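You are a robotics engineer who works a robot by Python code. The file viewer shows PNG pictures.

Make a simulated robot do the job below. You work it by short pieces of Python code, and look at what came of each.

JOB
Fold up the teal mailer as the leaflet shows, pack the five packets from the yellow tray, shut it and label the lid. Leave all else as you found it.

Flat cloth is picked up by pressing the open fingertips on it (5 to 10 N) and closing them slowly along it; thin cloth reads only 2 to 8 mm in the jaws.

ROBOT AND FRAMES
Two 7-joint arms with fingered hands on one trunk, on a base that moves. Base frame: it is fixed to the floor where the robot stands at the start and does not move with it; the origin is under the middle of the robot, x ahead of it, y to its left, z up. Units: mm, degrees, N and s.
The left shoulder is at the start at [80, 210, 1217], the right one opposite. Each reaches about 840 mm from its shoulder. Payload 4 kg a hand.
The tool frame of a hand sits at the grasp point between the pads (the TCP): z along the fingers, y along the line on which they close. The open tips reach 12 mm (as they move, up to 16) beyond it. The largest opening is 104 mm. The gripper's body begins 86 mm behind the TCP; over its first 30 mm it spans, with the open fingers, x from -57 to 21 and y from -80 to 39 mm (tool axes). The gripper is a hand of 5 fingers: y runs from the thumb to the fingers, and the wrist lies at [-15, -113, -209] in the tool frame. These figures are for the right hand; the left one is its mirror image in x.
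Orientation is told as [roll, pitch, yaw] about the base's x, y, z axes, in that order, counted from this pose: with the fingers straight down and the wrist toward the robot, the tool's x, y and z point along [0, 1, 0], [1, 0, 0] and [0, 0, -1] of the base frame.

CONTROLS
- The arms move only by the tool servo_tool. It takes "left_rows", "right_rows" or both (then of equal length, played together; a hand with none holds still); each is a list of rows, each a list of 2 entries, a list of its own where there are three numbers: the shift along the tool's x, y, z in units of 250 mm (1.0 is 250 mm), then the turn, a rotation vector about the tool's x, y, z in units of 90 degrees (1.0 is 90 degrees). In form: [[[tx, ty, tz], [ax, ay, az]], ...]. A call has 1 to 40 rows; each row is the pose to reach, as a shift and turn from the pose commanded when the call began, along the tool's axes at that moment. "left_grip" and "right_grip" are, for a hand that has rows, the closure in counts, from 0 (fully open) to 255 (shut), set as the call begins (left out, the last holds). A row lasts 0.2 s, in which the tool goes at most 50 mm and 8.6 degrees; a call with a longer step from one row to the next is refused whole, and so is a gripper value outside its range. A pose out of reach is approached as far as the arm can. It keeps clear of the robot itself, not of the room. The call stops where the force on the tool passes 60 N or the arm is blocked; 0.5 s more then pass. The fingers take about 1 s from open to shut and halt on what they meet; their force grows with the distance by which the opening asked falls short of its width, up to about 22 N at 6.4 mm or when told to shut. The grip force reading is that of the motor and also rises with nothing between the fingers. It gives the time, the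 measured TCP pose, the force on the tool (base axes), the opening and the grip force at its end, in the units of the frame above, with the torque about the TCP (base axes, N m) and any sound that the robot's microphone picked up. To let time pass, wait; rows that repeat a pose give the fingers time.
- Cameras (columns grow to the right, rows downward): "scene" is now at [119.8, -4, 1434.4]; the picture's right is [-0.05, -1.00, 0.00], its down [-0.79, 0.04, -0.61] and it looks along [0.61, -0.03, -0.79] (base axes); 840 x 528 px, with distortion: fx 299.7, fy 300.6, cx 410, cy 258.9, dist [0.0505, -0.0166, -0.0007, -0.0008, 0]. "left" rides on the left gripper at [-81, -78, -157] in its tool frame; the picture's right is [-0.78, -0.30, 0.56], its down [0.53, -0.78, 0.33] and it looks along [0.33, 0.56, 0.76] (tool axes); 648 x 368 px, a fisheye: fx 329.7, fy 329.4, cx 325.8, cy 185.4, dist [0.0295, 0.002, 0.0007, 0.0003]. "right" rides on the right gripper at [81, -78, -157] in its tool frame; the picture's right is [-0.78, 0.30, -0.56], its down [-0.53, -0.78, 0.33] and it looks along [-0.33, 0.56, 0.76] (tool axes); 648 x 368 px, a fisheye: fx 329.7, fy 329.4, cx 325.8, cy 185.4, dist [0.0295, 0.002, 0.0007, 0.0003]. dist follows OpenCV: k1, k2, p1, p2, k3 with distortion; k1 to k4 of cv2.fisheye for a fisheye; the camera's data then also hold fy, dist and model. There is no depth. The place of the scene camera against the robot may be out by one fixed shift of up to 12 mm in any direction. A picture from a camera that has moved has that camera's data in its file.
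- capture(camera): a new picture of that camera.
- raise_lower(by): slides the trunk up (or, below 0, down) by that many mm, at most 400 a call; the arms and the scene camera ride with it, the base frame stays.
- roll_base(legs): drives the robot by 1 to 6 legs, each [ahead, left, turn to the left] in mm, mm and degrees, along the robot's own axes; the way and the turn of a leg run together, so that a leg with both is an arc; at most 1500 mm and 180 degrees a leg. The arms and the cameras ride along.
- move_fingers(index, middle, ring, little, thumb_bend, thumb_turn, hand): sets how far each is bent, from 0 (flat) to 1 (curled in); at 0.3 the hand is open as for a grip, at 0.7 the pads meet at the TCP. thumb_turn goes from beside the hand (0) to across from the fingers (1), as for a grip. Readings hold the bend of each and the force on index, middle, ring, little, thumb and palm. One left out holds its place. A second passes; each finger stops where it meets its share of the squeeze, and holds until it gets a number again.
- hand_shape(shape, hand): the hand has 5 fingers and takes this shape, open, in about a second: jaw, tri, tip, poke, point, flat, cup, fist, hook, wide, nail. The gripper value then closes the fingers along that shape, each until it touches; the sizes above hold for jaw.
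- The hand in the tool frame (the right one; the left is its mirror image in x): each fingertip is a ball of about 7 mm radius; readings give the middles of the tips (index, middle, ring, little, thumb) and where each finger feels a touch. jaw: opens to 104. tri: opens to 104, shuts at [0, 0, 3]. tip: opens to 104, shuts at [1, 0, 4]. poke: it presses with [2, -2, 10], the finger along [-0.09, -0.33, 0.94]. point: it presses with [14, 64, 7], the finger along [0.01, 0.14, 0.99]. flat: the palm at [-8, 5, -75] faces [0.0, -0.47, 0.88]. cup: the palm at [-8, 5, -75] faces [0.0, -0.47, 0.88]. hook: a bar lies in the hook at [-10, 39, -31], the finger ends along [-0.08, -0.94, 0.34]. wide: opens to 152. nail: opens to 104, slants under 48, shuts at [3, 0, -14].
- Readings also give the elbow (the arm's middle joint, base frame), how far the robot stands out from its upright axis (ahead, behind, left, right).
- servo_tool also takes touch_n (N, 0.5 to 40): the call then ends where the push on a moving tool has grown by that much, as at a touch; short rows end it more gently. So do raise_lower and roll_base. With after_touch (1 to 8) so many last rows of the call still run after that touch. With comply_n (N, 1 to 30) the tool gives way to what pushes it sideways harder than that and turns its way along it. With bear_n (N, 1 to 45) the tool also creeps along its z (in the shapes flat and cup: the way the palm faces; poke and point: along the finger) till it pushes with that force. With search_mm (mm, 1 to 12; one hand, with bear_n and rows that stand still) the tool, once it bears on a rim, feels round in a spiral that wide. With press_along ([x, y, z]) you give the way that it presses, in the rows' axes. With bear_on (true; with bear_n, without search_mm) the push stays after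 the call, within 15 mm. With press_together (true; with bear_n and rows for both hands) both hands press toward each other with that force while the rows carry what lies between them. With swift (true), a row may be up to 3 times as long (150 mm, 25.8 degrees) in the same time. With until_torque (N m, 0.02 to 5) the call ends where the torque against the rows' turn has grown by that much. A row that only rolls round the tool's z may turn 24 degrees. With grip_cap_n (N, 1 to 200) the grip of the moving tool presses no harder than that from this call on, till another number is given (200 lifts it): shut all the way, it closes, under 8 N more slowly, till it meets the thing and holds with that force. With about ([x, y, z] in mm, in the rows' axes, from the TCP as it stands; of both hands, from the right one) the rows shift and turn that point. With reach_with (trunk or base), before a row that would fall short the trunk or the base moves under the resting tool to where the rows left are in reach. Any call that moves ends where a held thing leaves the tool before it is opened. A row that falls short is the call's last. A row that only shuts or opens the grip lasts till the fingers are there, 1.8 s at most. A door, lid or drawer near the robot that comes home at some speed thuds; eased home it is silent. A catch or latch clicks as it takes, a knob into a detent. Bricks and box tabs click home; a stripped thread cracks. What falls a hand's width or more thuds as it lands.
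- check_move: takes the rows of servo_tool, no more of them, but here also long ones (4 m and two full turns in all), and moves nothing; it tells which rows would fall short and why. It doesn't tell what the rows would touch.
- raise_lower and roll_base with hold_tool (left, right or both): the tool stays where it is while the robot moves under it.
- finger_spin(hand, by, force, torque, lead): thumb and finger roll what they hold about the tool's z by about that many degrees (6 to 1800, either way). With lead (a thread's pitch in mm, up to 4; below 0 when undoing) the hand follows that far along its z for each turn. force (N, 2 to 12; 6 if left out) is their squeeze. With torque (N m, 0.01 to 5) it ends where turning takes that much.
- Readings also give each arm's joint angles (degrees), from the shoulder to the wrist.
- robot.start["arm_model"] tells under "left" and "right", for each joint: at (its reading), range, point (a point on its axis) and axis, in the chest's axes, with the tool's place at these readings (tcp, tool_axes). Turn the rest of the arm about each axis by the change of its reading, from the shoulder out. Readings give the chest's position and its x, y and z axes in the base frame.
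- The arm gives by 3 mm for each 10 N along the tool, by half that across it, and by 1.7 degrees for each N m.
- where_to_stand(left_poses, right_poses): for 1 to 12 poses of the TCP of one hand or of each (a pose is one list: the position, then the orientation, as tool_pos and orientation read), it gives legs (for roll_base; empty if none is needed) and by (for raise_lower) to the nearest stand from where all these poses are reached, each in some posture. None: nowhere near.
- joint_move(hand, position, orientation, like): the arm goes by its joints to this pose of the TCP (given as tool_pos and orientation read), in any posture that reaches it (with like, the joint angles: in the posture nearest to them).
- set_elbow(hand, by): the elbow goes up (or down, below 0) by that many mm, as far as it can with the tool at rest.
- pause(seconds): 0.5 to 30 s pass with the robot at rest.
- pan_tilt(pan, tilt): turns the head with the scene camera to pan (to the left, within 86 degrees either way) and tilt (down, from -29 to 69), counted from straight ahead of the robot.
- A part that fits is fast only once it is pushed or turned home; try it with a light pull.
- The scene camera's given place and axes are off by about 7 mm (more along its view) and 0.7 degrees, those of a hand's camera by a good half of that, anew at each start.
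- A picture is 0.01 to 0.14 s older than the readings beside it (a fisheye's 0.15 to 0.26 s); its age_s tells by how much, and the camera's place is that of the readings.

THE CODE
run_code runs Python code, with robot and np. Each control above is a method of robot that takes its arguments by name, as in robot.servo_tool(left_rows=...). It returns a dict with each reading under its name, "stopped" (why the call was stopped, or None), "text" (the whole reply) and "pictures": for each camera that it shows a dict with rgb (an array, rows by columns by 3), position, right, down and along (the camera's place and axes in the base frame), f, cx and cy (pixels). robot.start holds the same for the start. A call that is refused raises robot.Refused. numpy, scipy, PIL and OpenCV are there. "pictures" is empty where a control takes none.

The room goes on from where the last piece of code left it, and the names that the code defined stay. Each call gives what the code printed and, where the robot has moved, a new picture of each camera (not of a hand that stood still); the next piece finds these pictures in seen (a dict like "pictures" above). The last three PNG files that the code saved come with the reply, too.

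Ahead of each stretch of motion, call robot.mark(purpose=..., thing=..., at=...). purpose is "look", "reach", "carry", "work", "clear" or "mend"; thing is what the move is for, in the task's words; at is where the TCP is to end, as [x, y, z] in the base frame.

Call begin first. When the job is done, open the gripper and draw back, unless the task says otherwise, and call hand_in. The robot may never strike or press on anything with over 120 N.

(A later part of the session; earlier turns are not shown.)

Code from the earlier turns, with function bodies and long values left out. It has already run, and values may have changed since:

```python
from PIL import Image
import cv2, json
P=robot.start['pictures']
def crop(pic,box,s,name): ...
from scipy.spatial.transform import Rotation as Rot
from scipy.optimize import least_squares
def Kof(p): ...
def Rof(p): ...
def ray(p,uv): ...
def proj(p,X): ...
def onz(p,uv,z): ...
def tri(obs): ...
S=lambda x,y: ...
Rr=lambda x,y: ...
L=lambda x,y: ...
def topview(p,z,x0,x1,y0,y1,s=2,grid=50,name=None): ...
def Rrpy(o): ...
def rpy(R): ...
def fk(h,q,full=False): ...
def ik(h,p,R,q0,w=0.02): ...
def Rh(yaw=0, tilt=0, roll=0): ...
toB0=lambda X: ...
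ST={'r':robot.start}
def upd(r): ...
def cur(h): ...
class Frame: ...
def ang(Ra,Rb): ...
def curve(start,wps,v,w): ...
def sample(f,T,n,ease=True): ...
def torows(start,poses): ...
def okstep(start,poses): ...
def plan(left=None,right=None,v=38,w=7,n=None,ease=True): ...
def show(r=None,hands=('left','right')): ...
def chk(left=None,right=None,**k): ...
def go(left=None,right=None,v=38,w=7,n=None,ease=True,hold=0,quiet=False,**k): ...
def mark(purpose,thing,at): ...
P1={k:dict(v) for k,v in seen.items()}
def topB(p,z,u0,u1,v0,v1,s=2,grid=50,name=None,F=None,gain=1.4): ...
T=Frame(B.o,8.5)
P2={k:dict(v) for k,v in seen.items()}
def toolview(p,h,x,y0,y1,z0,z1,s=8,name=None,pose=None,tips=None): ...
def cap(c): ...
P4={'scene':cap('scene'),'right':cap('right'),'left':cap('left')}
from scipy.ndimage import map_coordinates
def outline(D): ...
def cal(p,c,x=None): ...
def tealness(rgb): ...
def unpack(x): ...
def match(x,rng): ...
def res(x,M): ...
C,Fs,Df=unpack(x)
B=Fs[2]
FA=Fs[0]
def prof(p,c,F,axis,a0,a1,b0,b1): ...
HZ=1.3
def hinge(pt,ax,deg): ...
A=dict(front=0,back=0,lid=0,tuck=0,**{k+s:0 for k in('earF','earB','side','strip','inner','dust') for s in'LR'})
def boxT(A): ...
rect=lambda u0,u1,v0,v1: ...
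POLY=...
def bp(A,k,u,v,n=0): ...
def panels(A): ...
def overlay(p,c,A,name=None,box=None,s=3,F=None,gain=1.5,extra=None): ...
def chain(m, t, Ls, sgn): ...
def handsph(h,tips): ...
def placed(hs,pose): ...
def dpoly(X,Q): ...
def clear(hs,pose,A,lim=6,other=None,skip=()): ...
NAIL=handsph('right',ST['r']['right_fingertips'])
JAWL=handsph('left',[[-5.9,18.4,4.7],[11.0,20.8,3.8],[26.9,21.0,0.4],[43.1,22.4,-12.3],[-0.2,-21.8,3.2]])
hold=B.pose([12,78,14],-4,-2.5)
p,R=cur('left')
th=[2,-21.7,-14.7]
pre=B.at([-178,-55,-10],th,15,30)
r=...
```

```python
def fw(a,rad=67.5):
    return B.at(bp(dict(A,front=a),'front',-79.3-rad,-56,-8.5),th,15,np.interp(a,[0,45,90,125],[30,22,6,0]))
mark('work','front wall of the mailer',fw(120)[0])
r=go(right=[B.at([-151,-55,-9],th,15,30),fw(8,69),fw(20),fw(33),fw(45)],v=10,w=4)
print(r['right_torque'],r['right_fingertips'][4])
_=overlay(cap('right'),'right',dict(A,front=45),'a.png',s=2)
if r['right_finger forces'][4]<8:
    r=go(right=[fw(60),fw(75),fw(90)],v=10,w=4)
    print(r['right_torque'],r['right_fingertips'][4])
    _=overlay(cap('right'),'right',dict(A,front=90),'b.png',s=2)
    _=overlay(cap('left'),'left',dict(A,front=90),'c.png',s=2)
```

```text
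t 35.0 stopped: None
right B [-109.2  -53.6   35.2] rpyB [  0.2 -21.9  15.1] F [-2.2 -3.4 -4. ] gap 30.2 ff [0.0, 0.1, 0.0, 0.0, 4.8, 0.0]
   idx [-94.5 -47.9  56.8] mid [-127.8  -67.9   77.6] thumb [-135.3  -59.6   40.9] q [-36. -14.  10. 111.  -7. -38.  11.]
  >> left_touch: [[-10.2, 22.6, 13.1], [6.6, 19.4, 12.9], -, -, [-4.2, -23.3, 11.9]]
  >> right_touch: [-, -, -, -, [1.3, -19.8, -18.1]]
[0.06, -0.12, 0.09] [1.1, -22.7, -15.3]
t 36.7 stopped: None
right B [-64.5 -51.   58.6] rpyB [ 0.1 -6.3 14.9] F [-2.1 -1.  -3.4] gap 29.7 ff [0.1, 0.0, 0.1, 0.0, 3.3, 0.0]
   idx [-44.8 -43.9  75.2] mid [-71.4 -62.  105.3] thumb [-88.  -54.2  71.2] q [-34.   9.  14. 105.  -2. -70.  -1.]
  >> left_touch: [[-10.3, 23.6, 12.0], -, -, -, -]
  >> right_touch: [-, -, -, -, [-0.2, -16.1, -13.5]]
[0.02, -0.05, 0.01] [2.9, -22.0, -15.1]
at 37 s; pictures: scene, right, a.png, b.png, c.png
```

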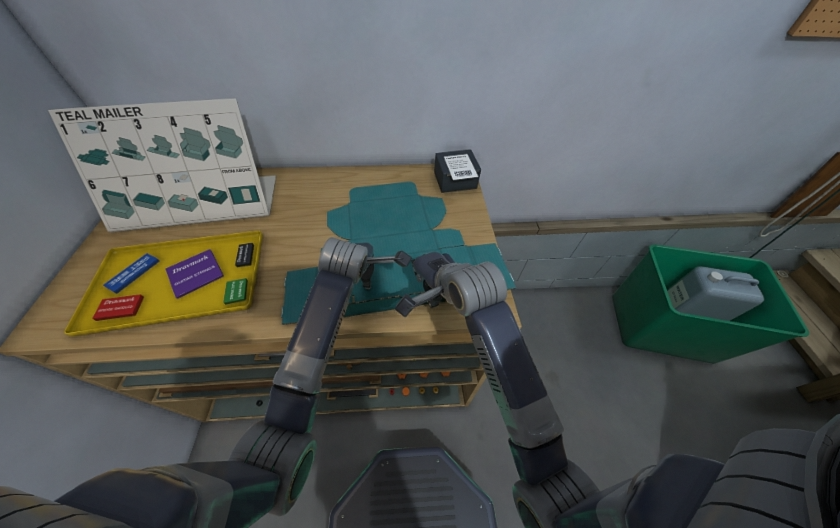

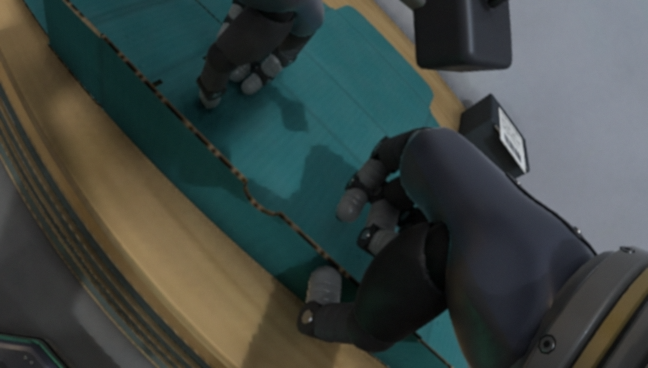

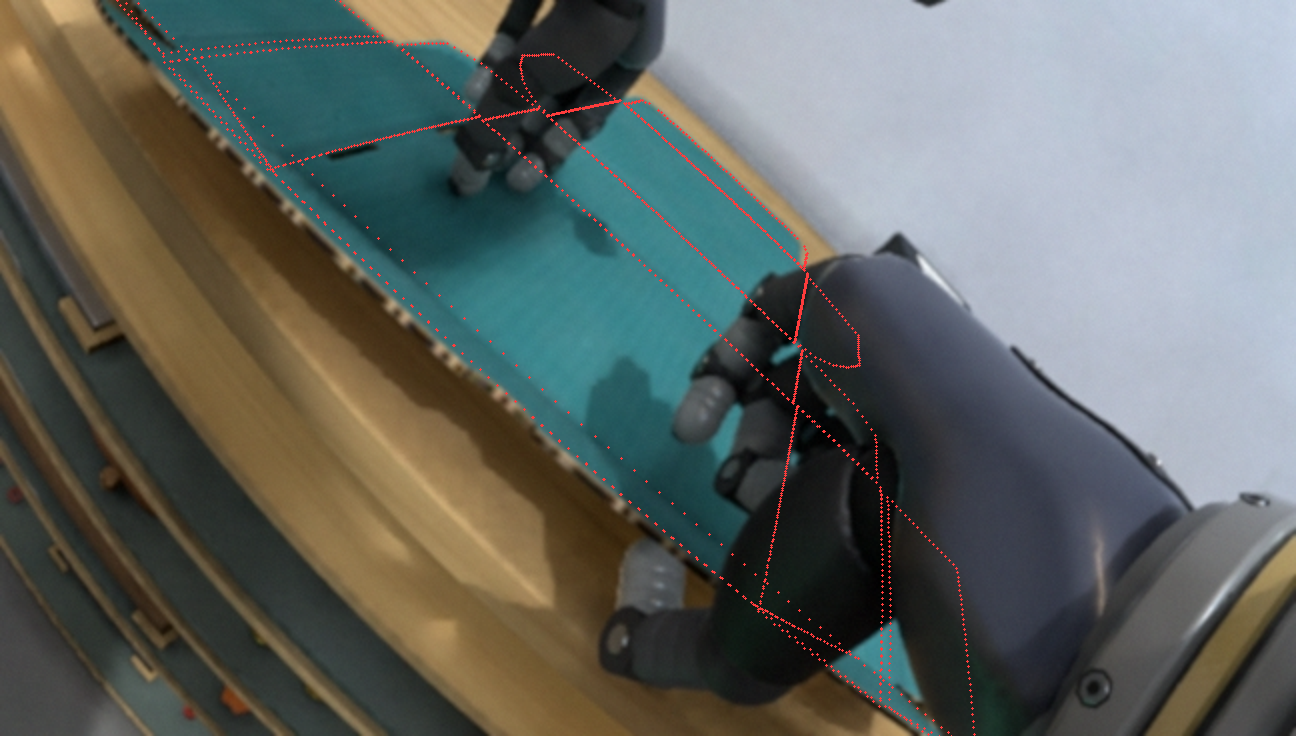

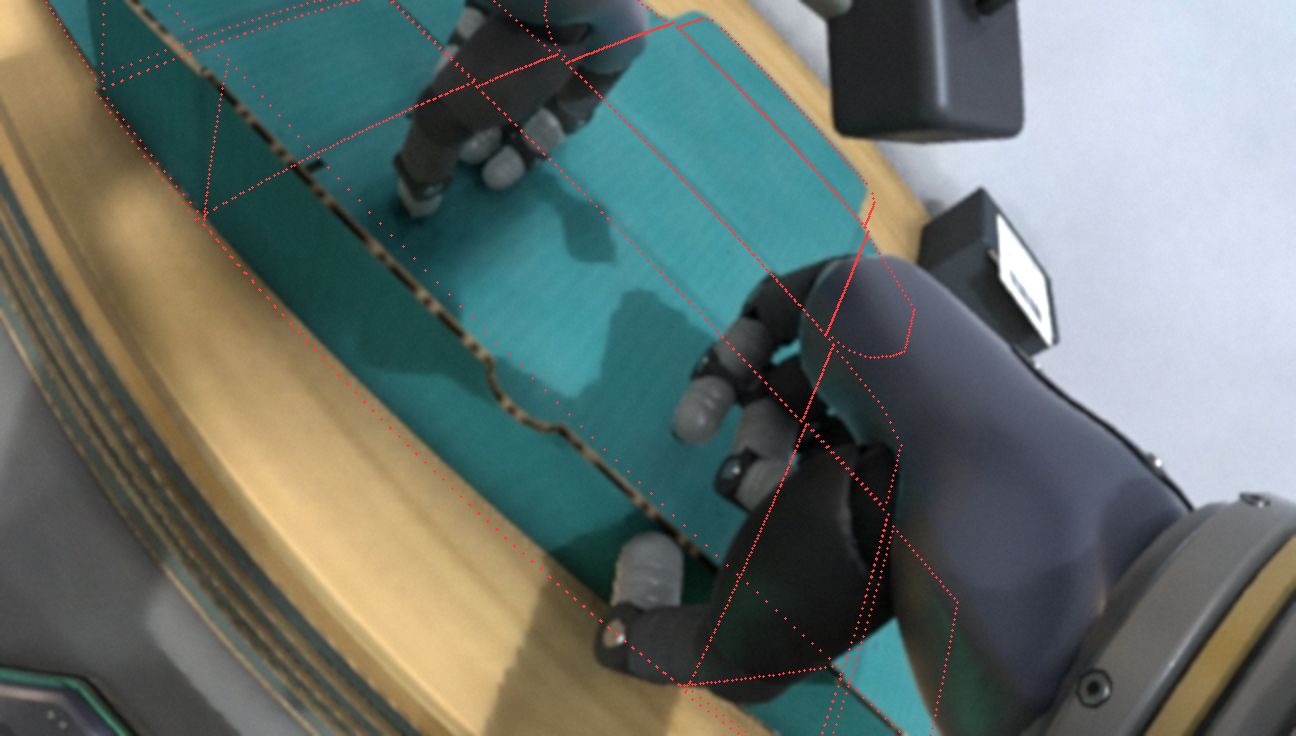

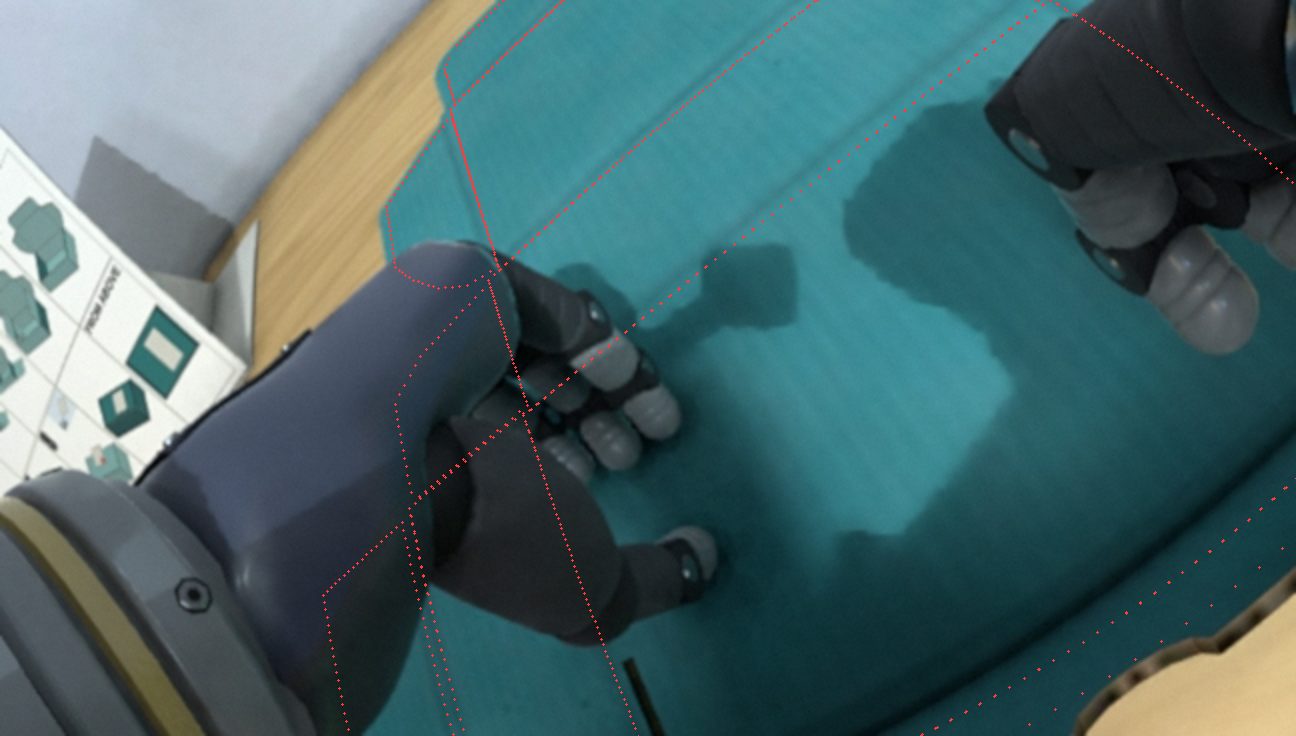

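```python
print(clear(NAIL,fw(122,64),dict(A,front=122),other=(JAWL,cur('left'))),clear(JAWL,cur('left'),dict(A,front=122),skip=('base',)))
r=go(right=[fw(102,65),fw(112,64),fw(122,64)],v=10,w=4)
print(r['right_torque'],r['right_fingertips'][4],r['left_finger forces'])
_=overlay(cap('right'),'right',dict(A,front=122),'a.png',s=2)
r=go(right=[fw(108,64),fw(92,64)],v=10,w=4)
_=overlay(cap('right'),'right',dict(A,front=90),'b.png',s=2)
_=overlay(cap('scene'),'scene',dict(A,front=90),'c.png',box=(260,160,540,360),s=5)
```

```text
{'front:middle2': 2, 'front:middle3': 3, 'front:thumb3': 0, 'other:flange-cam': 17} {'table:index3': 4, 'table:middle3': 5}
t 38.0 stopped: None
right B [-30.4 -49.7  46.9] rpyB [-0.3 -0.5 15.1] F [-1.9  0.6  2.9] gap 28.6 ff [0.1, 0.0, 0.1, 0.1, 3.2, 0.0]
   idx [ -9.2 -42.   61.3] mid [-32.8 -59.2  94.4] thumb [-51.8 -52.1  62.2] q [-31.  19.  15.  94.  -2. -74.  -5.]
  >> left_touch: [[-10.5, 23.2, 12.8], -, -, -, -]
  >> right_touch: [-, -, -, -, [-1.0, -14.4, -8.7]]
[0.03, 0.0, -0.01] [3.1, -21.1, -15.5] [11.3, 0.0, 0.0, 0.1, 0.1, 0.0]
t 39.3 stopped: None
right B [-61.8 -54.1  53.3] rpyB [ 0.1 -5.5 15. ] F [-1.4 -0.7 -0.6] gap 29.3 ff [0.0, 0.0, 0.0, 0.1, 1.2, 0.1]
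   idx [-41.8 -46.9  69.6] mid [-68.  -64.9 100.2] thumb [-85.7 -59.4  64.7] q [-33.   9.  14. 103.  -1. -70.  -2.]
  >> left_touch: [[-10.0, 15.6, 10.8], [7.7, 19.6, 11.2], -, -, [-3.4, -24.7, 12.5]]
  >> right_touch: [-, -, -, -, [0.5, -16.2, -14.6]]
at 39 s; pictures: scene, right, a.png, b.png, c.png
```

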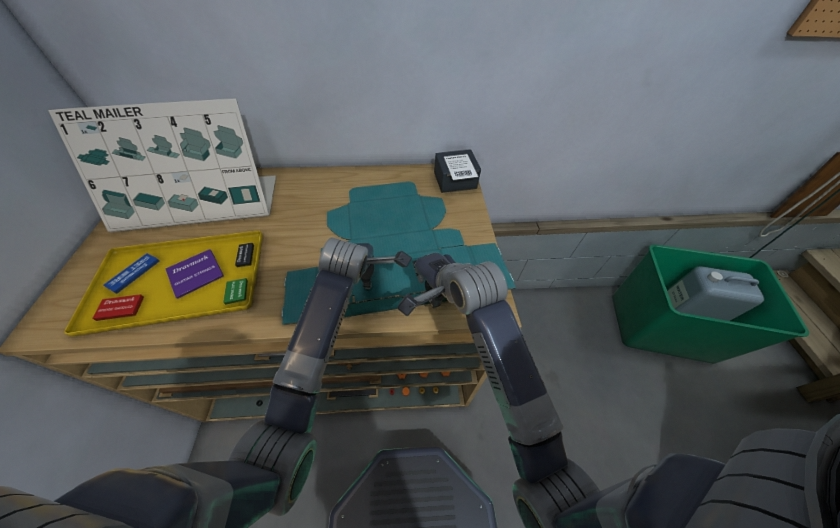

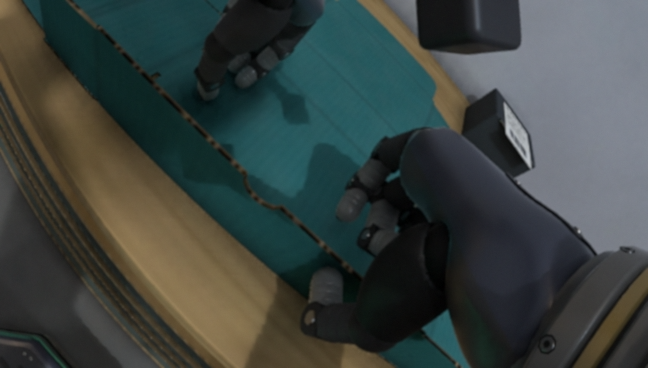

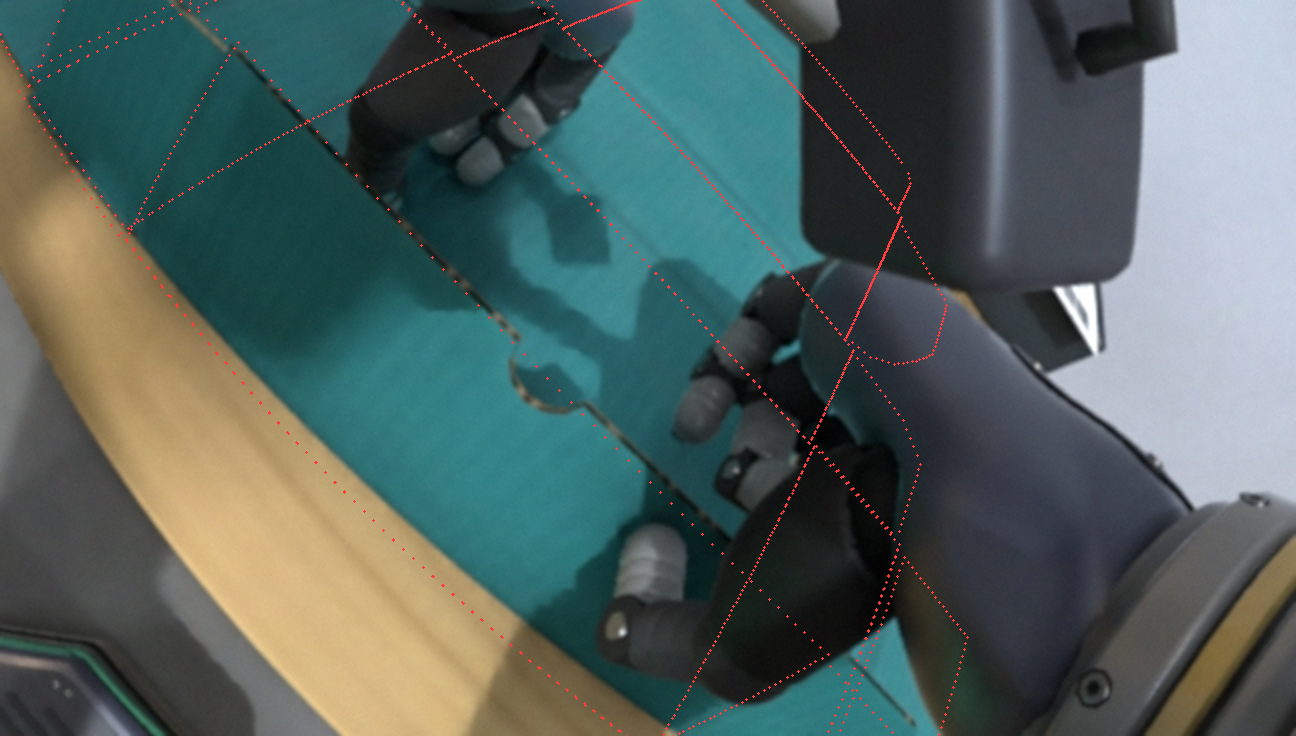

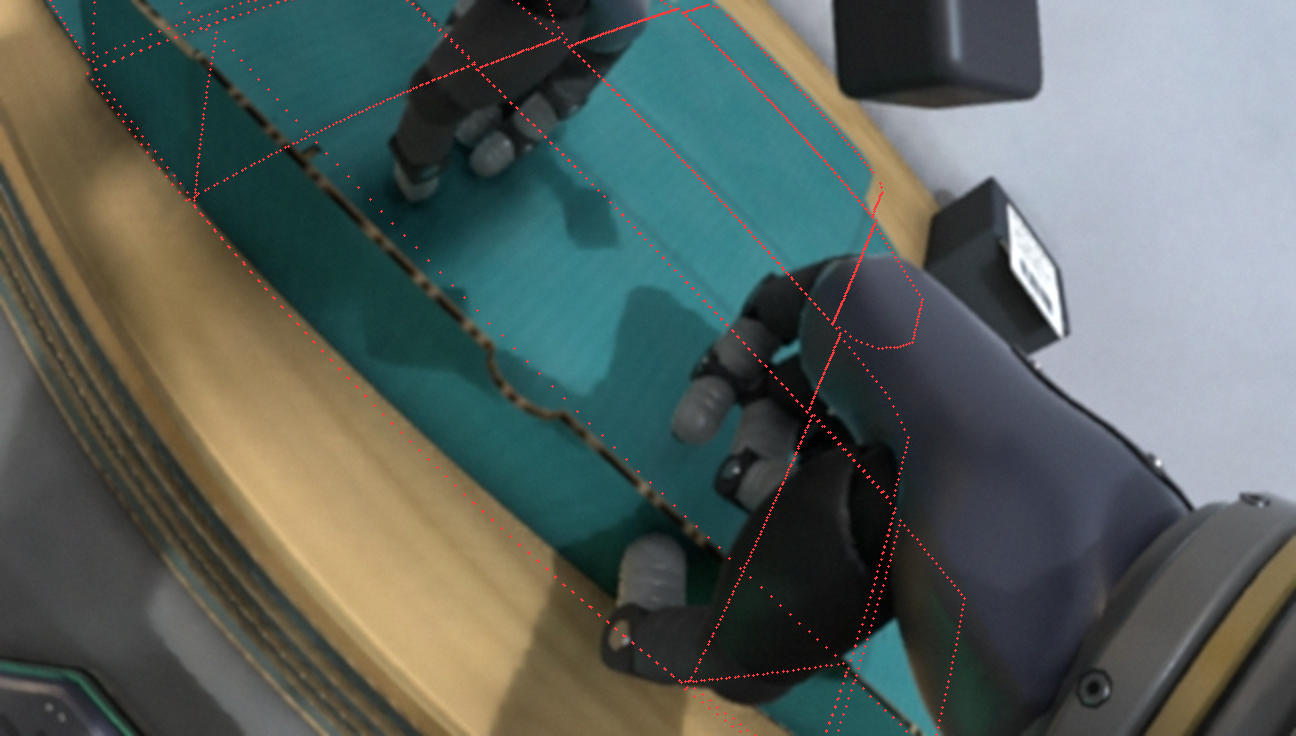

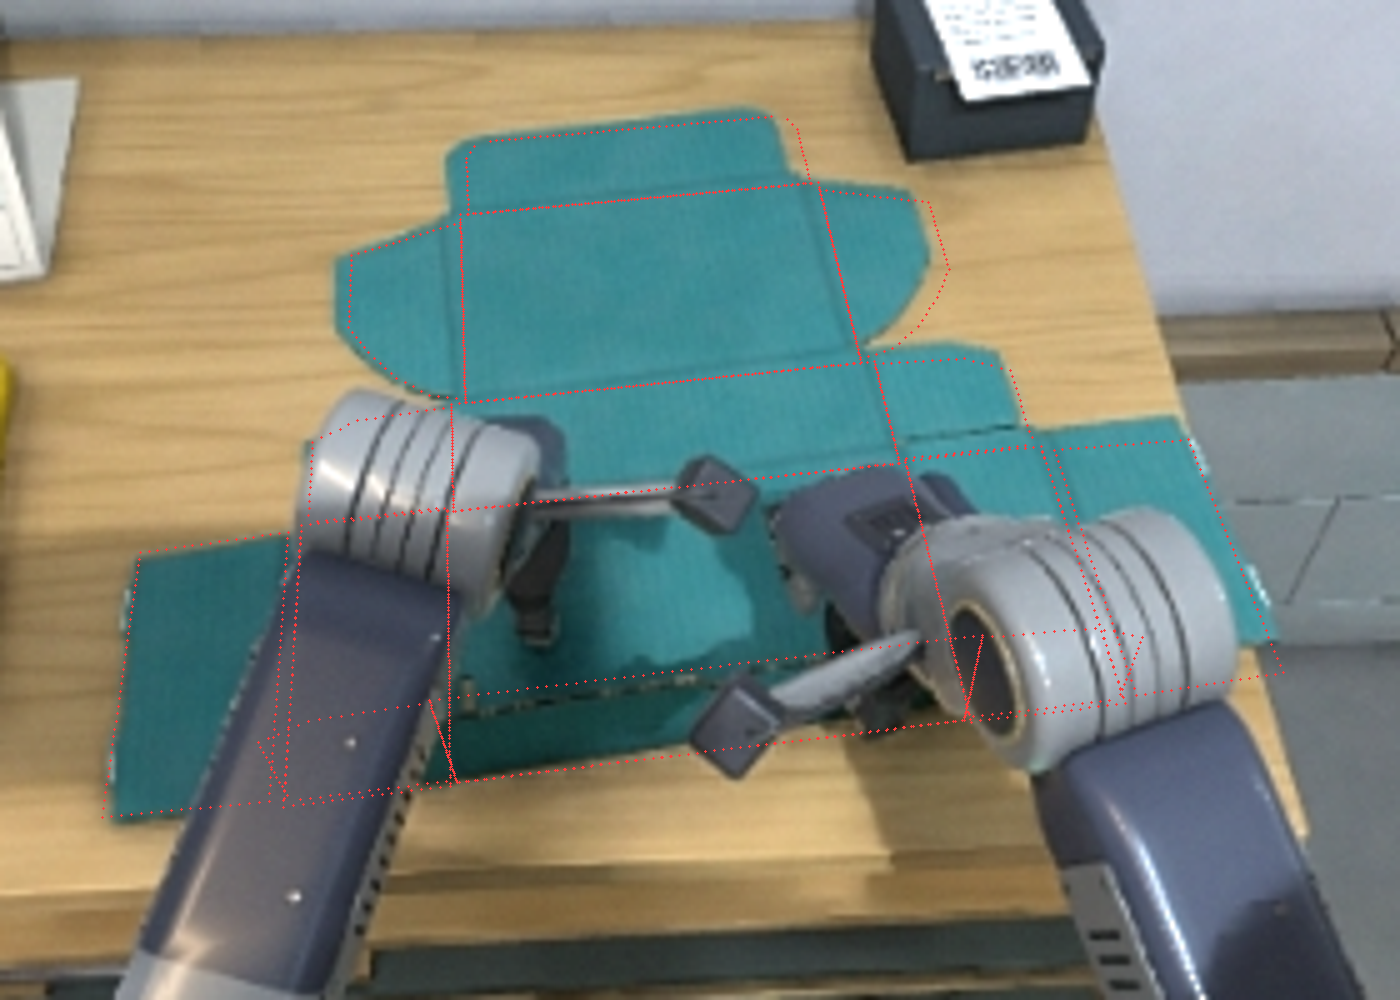

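```python
r=go(right=[fw(75,66),fw(58,67)],v=10,w=4)
P5={c:cap(c) for c in('scene','left','right')}
_=overlay(P5['right'],'right',dict(A,front=65),'a.png',s=2)
_=overlay(P5['scene'],'scene',dict(A,front=65),'b.png',box=(260,160,540,360),s=5)
```

```text
t 40.6 stopped: None
right B [-98.1 -52.2  43.7] rpyB [ -0.  -17.2  15. ] F [-1.   0.4 -0.6] gap 29.3 ff [0.1, 0.0, 0.0, 0.1, 0.1, 0.0]
   idx [-81.8 -45.9  63.9] mid [-113.4  -65.3   87.8] thumb [-122.5  -57.    50.9] q [-35.  -8.  11. 111.  -4. -49.   6.]
  >> left_touch: [[-9.7, 22.3, 11.7], [8.2, 18.1, 12.0], -, -, -]
at 41 s; pictures: scene, right, a.png, b.png
```

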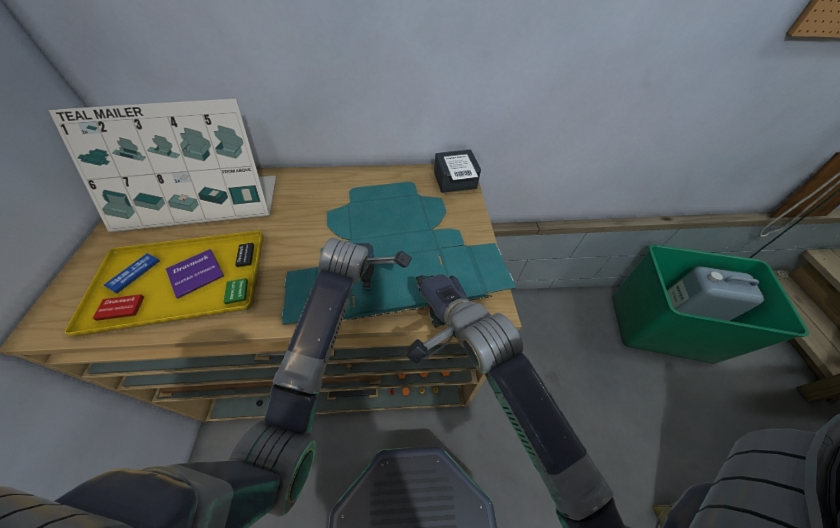

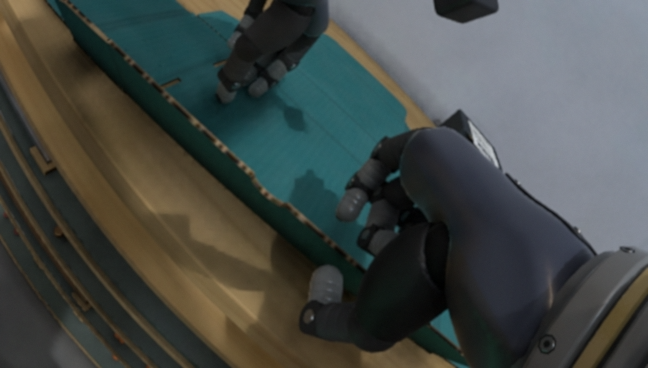

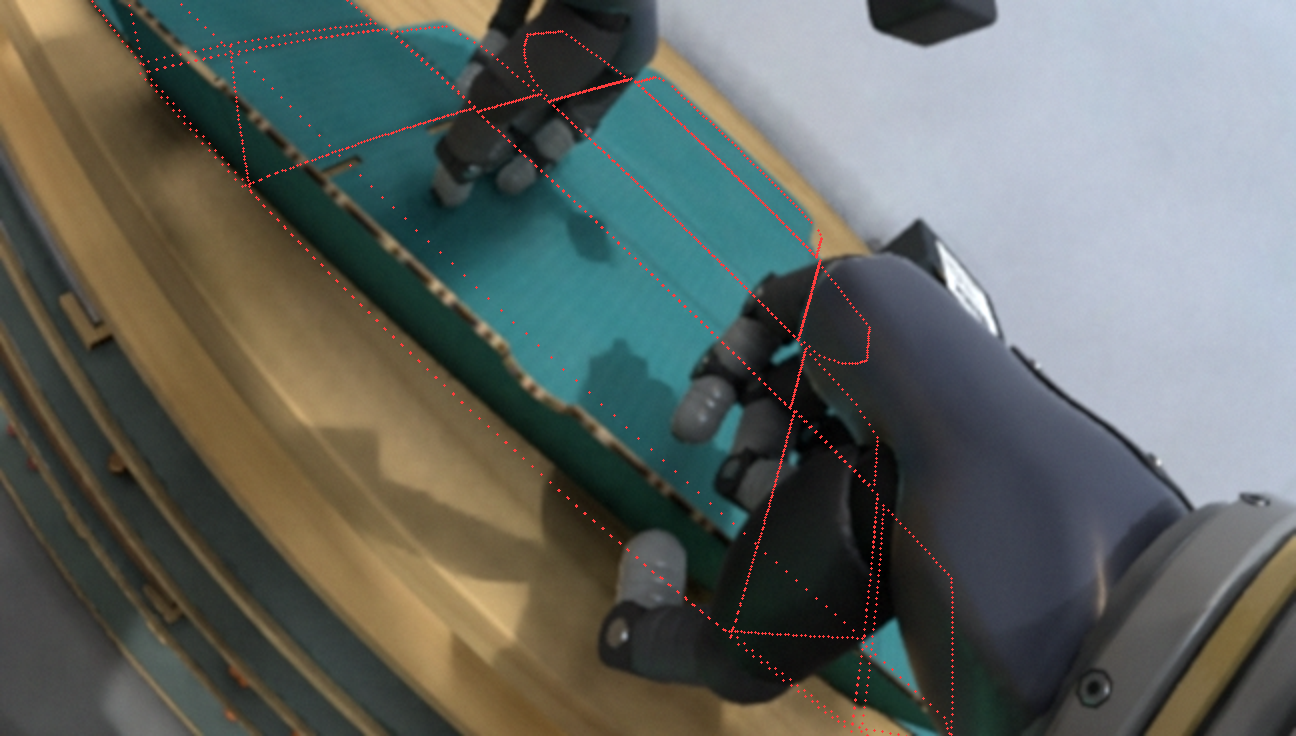

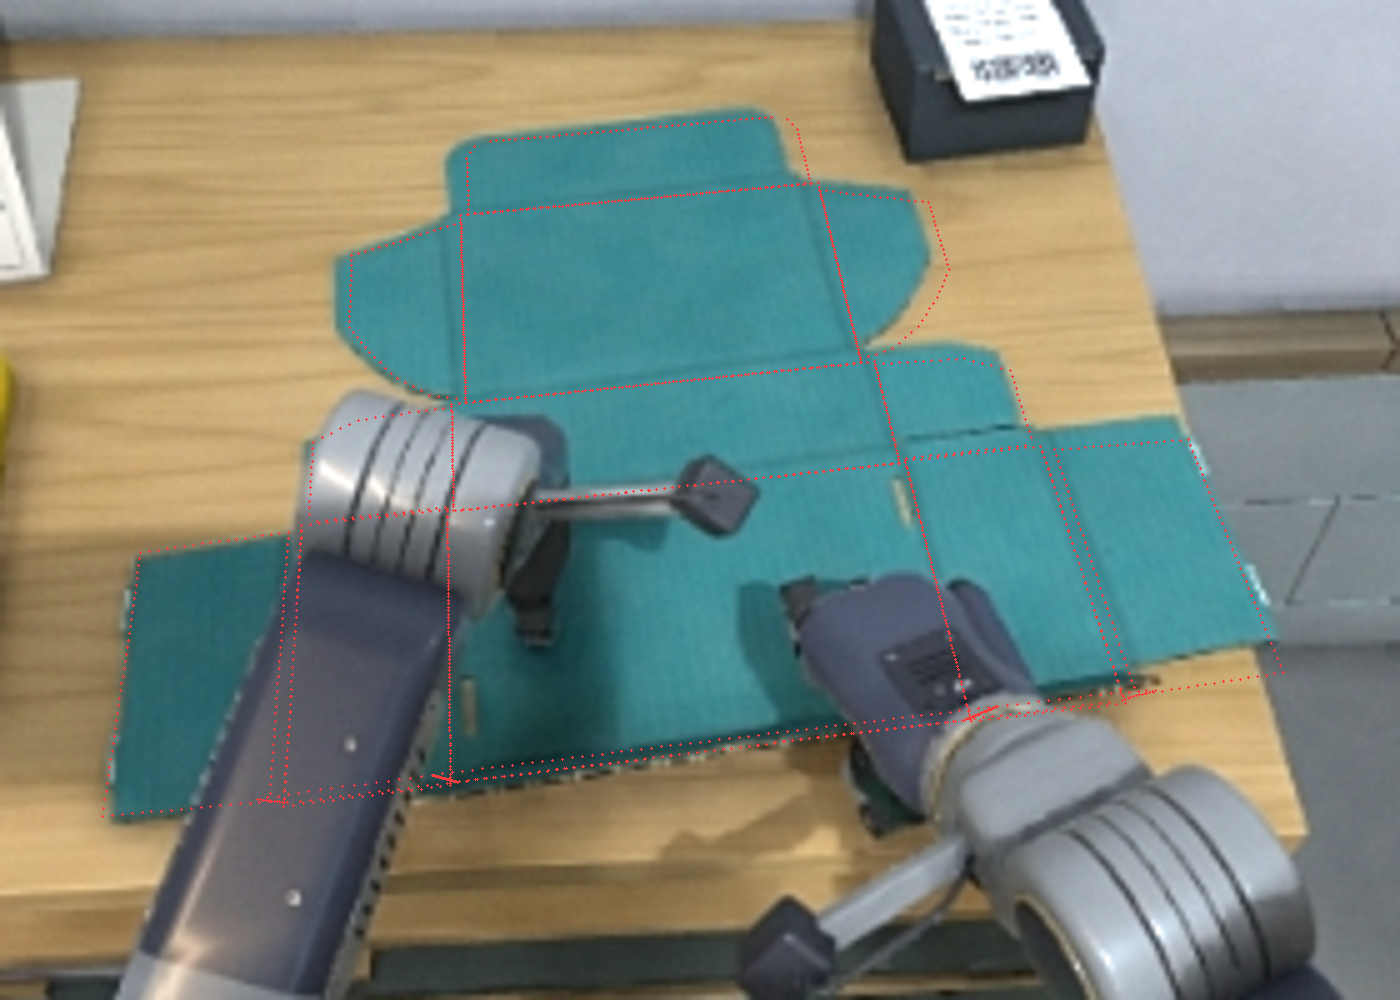

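```python
def free_edges():
    E=[]
    for k,q in POLY.items():
        q=np.array(q,float); c=q.mean(0)
        for a,b in zip(q,np.roll(q,-1,0)):
            Ln=np.linalg.norm(b-a)
            if Ln<14: continue
            n=np.array([-(b-a)[1],(b-a)[0]])/Ln; n*=np.sign(n@(a-c))
            for t in np.arange(5,Ln-4,10): 
                x=a+(b-a)*t/Ln
                if k=='front' and abs(x[1])<15 and x[0]<-150: continue
                if k[:4]=='dust' and x[0]<220 and abs(x[1])>113: continue
                if k[:5]=='inner' and abs(x[1])>278 and 22<abs(x[0])<62: continue
                E.append((k,x,(b-a)/Ln,n))
    return E
FE=free_edges()
def mpts(A,F,items):
    Tm=boxT(A); return F.w(np.array([(Tm[k]@np.array([x[0],x[1],HZ,1]))[:3] for k,x in items]))
def visible(X,q,A,F):
    o=F.l(q['position']); Xb=F.l(X); vis=np.ones(len(X),bool)
    for k,Q in panels(A).items():
        n=np.cross(Q[1]-Q[0],Q[2]-Q[1]); n/=np.linalg.norm(n); den=(Xb-o)@n; t=((Q[0]-o)@n)/np.where(abs(den)<1e-9,1e-9,den); H=o+t[:,None]*(Xb-o); ins=(t>0)&((1-t)*np.linalg.norm(Xb-o,axis=1)>5)
        for a,b in zip(Q,np.roll(Q,-1,0)): ins&=np.cross(b-a,H-a)@n>=0
        vis&=~ins
    return vis
def automatch(p,c,A,F,rng,only=None):
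    q=cal(p,c); im=p['rgb'].astype(float); G=im[...,1]-im[...,0]; E=[e for e in FE if only is None or e[0] in only]
    X=mpts(A,F,[(e[0],e[1]) for e in E]); uv=proj(q,X); tg=proj(q,mpts(A,F,[(e[0],e[1]+e[2]) for e in E]))-uv; ou=proj(q,mpts(A,F,[(e[0],e[1]+e[3]) for e in E]))-uv
    nn=np.c_[-tg[:,1],tg[:,0]]; nn/=np.linalg.norm(nn,axis=1,keepdims=True)+1e-9; nn*=np.sign((ou*nn).sum(1))[:,None]
    ok=visible(X,q,A,F)&((X-q['position'])@q['along']>20); ts=np.arange(-rng,rng+.01,.25); K=[]
    for j in np.where(ok)[0]:
        s=uv[j]+ts[:,None]*nn[j]
        if s.min()<2 or s[:,0].max()>im.shape[1]-3 or s[:,1].max()>im.shape[0]-3: continue
        g=map_coordinates(G,[s[:,1],s[:,0]],order=1)
        if g[:4].mean()>15 and g[-4:].mean()<-10:
            m=(g[:4].mean()+g[-4:].mean())/2; k=np.argmax(g<m)
            if k>0: K.append((E[j][0],E[j][1],uv[j]+(ts[k-1]+.25*(g[k-1]-m)/(g[k-1]-g[k]))*nn[j],nn[j]))
    return K
def fit(PP,A,keys=(),pts=(),lines=(),F=None,pose=True,only=None,rngs=(8,5,3),auto=True,wm=2):
    # pts: (cam,panel,(u,v),pix)   lines: (cam,panel,(u,v),(u,v),pix)
    F=F or B; Q={c:cal(p,c.rstrip('0123456789')) for c,p in PP.items()}
    def un(x): return dict(A,**dict(zip(keys,x[3:]))),Frame(F.w([x[0],x[1],0]),F.yaw+x[2])
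    x=np.r_[0,0,0.,[A[k] for k in keys]]; xi=x.copy()
    for rng in rngs:
        M={c:automatch(p,c.rstrip('0123456789'),*un(x),rng,only) if auto else [] for c,p in PP.items()}
        def rs(x):
            A1,F1=un(x); o=[x[:3]*(0.02 if pose else 30),(x[3:]-xi[3:])*0.02]
            for c,K in M.items():
                if K: o.append(((proj(Q[c],mpts(A1,F1,[k[:2] for k in K]))-np.array([k[2] for k in K]))*np.array([k[3] for k in K])).sum(1))
            for c,k,uv,px in pts: o.append(wm*(proj(Q[c],mpts(A1,F1,[(k,uv)]))[0]-px))
            for c,k,a,b,px in lines:
                X=mpts(A1,F1,[(k,a),(k,b)])-Q[c]['position']; n=np.cross(*X); o.append([wm*320*(n/np.linalg.norm(n))@ray(Q[c],px)[0]])
            return np.concatenate(o)
        s=least_squares(rs,x,loss='soft_l1'); x=s.x
    A1,F1=un(x); nm=2*len(pts)+len(lines)
    print('fit: shift',x[:3],'T pose',T.l(F1.o)[:2],round(F1.yaw-8.5,1),{k:round(float(A1[k])) for k in keys},'n',{c:len(K) for c,K in M.items()},'rms %.2f'%np.sqrt(np.mean(s.fun**2)),s.fun[len(s.fun)-nm:]/wm)
    return A1,F1
H2=lambda x,y:np.array([x/2-.5,y/2-.5])
A1,B=fit(P5,dict(A,front=58),['front'],pts=[('right','front',(-154.5,11.5),H2(506,348)),('right','front',(-154.5,-11.5),H2(573,409))],lines=[('right','front',(-154.5,0),(-154.5,100),H2(300,158))],only=[k for k in POLY if k not in('front','earFL','earFR')])
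A=A1
_=overlay(P5['right'],'right',A,'a.png',s=2)
```

```text
fit: shift [ 8.3 -0.8  2.2] T pose [-77.1 -58.3] 7.0 {'front': 56} n {'scene': 91, 'left': 10, 'right': 34} rms 0.36 [-0.8 -0.6  1.   0.1  0.2]
at 41 s; pictures: a.png
```

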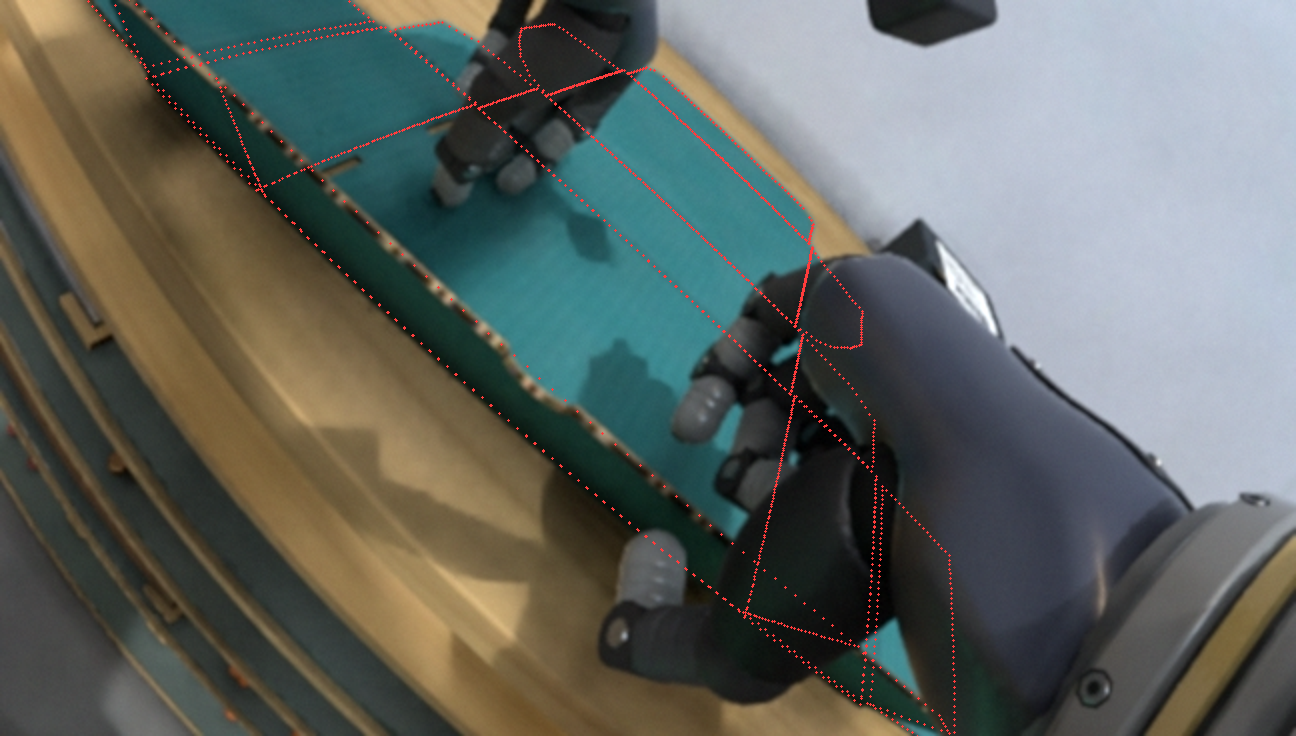

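```python
SHUTL=handsph('left',[[-6,9,4],[11,9,4],[27,10,0],[42,12,-12],[0,-10,3]])
def fw(a,rad=64,v=-62,yaw=12):
    return B.at(bp(dict(A,front=a),'front',-79.3-rad,v,-9),th,yaw,np.interp(a,[0,56,90,125,155],[30,18,8,12,16]))
def mind(hs,pose,A,keys):
    X,rad,N=placed(hs,pose); Xb=B.l(X); Pn=panels(A); return min((dpoly(Xb,Pn[k])-rad-1.2).min() for k in keys)
for u,v,yaw,tl in [(24,70,-5,-6),(28,70,-5,-3),(22,70,-5,-10),(30,60,-20,-3),(30,70,0,0),(35,70,0,0),(20,50,-80,0),(10,50,-90,0)]:
    hp=B.pose([u,v,15],yaw,tl)
    print((u,v,yaw,tl),'front150 %.0f'%mind(SHUTL,hp,dict(A,front=152),['front','earFL']),'back90/100 %.0f %.0f'%tuple(mind(SHUTL,hp,dict(A,back=b),['back','lid','earBL','dustL']) for b in(90,100)),[list(clear(NAIL,fw(a),dict(A,front=a),other=(SHUTL,hp)).items())[-1] for a in(120,152)])
for a in (60,90,120,152): print(a,clear(NAIL,fw(a),dict(A,front=a)))
```

```text
(24, 70, -5, -6) front150 14 back90/100 0 -12 [('other:palm-cam', 31), ('other:flange-cam', 38)]
(28, 70, -5, -3) front150 16 back90/100 -3 -13 [('other:palm-cam', 29), ('other:flange-cam', 36)]
(22, 70, -5, -10) front150 14 back90/100 -1 -14 [('other:palm-cam', 36), ('other:flange-cam', 43)]
(30, 60, -20, -3) front150 19 back90/100 -7 -15 [('other:flange-cam', 39), ('other:cam-cam', 27)]
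(30, 70, 0, 0) front150 17 back90/100 -3 -12 [('other:palm-cam', 21), ('other:flange-cam', 28)]
(35, 70, 0, 0) front150 22 back90/100 -8 -15 [('other:palm-cam', 22), ('other:flange-cam', 30)]
(20, 50, -80, 0) front150 20 back90/100 -3 -28 [('other:index1-palm', 44), ('other:index1-palm', 42)]
(10, 50, -90, 0) front150 6 back90/100 -5 -36 [('other:index1-palm', 43), ('other:index1-palm', 41)]
60 {'front:middle2': 4, 'front:middle3': 5, 'front:thumb3': 1}
90 {'front:middle2': 1, 'front:middle3': 2, 'front:thumb3': 1}
120 {'front:middle2': 3, 'front:middle3': 4, 'front:thumb3': 1}
152 {'front:thumb3': 1}
at 41 s; pictures: none, as the robot has not moved
```

```python
hp=B.pose([19,66,14],-6,-1.5)
mark('reach','teal mailer base',hp[0])
r=go(left=[B.pose([8,75,24],-6,-1.5),B.pose([19,66,22],-6,-1.5)],v=8,left_grip=243,quiet=True)
r=go(left=[B.pose([19,66,8],-6,-1.5)],v=6,touch_n=3,quiet=True)
r=go(left=[cur('left')],n=4,bear_n=18,bear_on=True)
mark('work','front wall of the mailer',fw(151,65)[0])
r=go(right=[fw(62,67),fw(80,67),fw(100,66),fw(120,65),fw(136,65),fw(151,65)],v=12,w=4,hold=3)
print(r['left_finger forces'])
P6={c:cap(c) for c in('scene','left','right')}
_=overlay(P6['right'],'right',dict(A,front=151),'a.png',s=2)
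```

```text
t 44.0 stopped: None
left B [17.6 65.3 15.8] rpyB [-0.5  1.4 -5.8] F [-1.1  0.1 17.7] gap 8.7 ff [5.4, 3.0, 0.0, 0.0, 9.2, 0.0]
   idx [27.6 58.6 13. ] mid [28.4 74.8 11.8] thumb [ 7.5 66.3 13.2] q [-15.  23.  -4.  81. -10. -70.  21.]
  >> left_touch: [[-10.1, 10.2, 11.4], [7.7, 8.5, 11.5], -, -, [-3.8, -13.7, 11.5]]
t 47.1 stopped: None
right B [ -2.6 -59.   39.5] rpyB [ -0.  -15.8  12.1] F [-6.5 -2.   9.5] gap 29.4 ff [0.1, 0.1, 0.0, 0.0, 11.5, 0.1]
   idx [ 14.5 -53.5  59.3] mid [-17.5 -71.1  84. ] thumb [-27.2 -62.   49.6] q [-29.  13.  16.  91.   2. -51.  -7.]
  >> left_touch: [[-9.8, 13.7, 13.3], -, -, -, -]
  >> right_touch: [-, -, -, -, [-1.8, -14.9, -8.6]]
[16.4, 0.2, 0.0, 0.0, 0.0, 0.0]
at 47 s; pictures: scene, right, left, a.png
```

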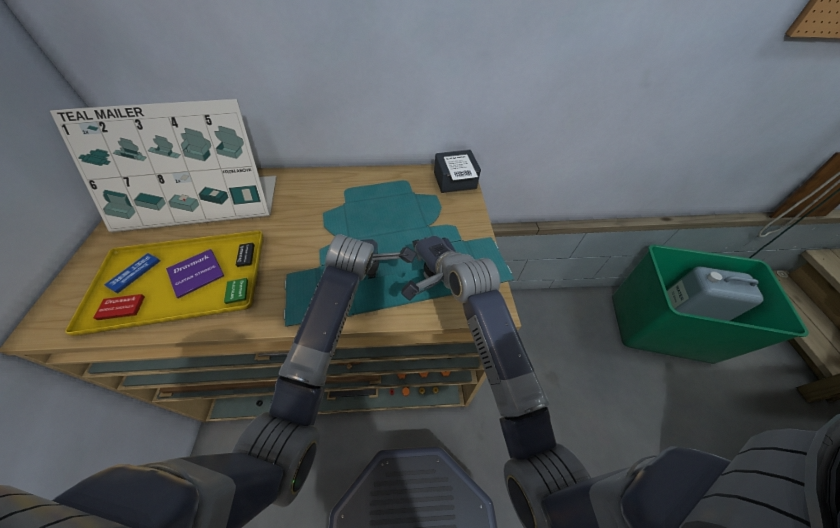

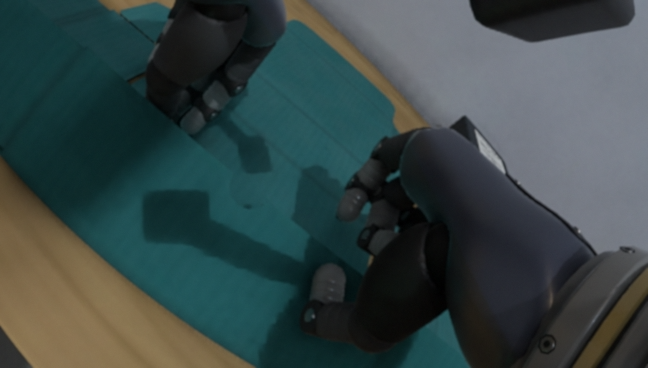

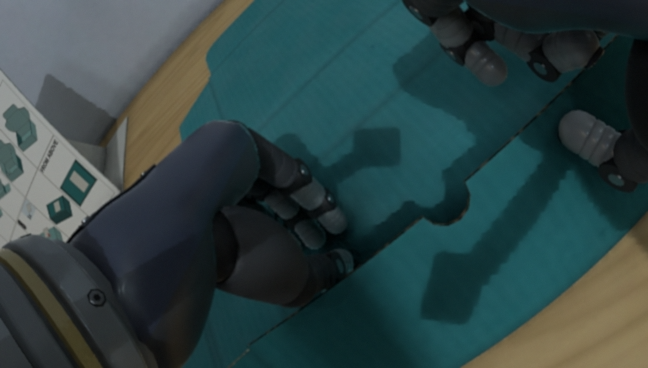

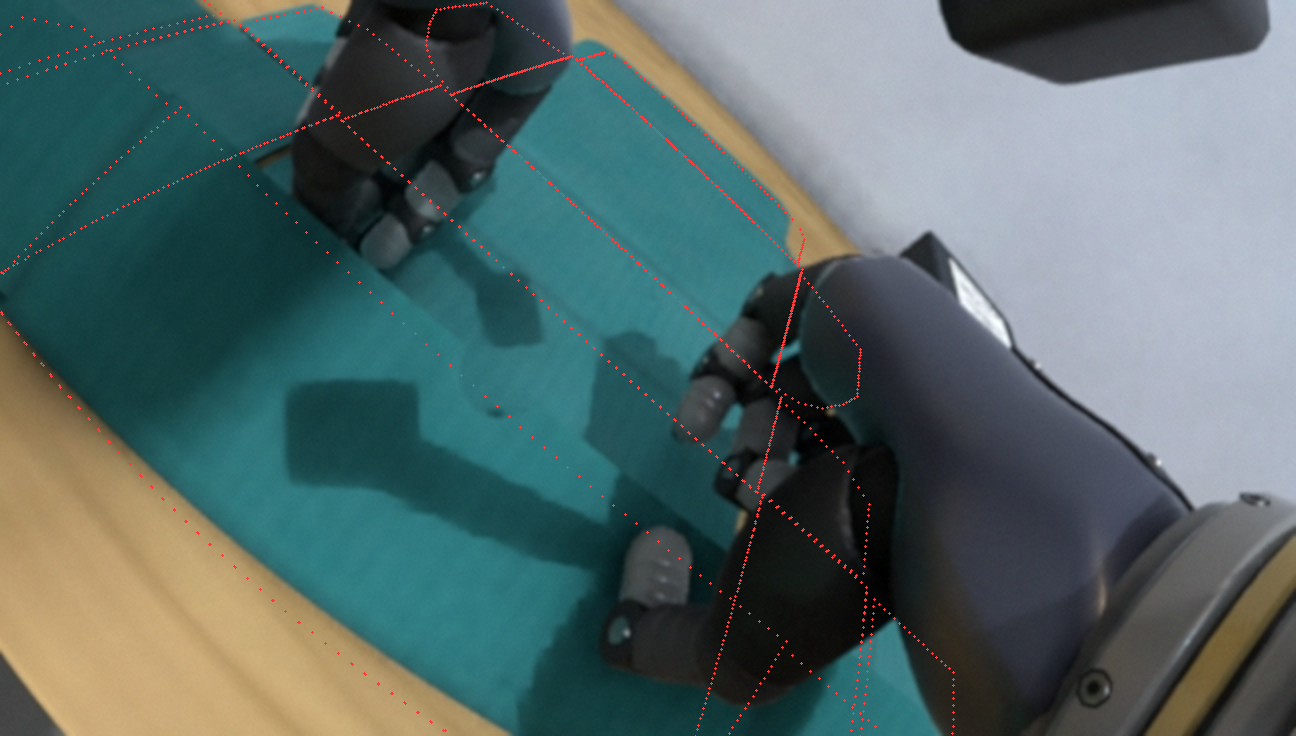

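```python
crop(np.clip(P6['left']['rgb']*1.8,0,255).astype(np.uint8),(200,100,648,368),3,'a.png')
Aq,Bq=fit(P6,dict(A,front=140),['front'],pts=[('left','front',(-154.5,11.5),np.array([422.,216])),('left','front',(-154.5,-11.5),np.array([465.,182]))],lines=[('left','front',(-154.5,0),(-154.5,100),np.array([250.,348]))],only=[k for k in POLY if k not in('earFL','earFR')],rngs=(10,6,3))
_=overlay(P6['left'],'left',Aq,'b.png',s=2,F=Bq)
print(ST['r']['left_force'],ST['r']['left_fingertips'],B.l(cur('left')[0]))
```

```text
fit: shift [ 6.2 -2.8  3.1] T pose [-70.5 -60.3] 10.2 {'front': 136} n {'scene': 139, 'left': 23, 'right': 60} rms 0.70 [-1.3  3.8  1.8 -0.9 -2.4]
[1.5, 0.9, 16.6] [[-5.4, 11.9, 5.0], [10.9, 10.3, 3.7], [29.0, 11.1, 0.2], [42.9, 13.6, -12.4], [0.3, -12.5, 2.9]] [19.1 64.2 16.4]
at 47 s; pictures: a.png, b.png
```

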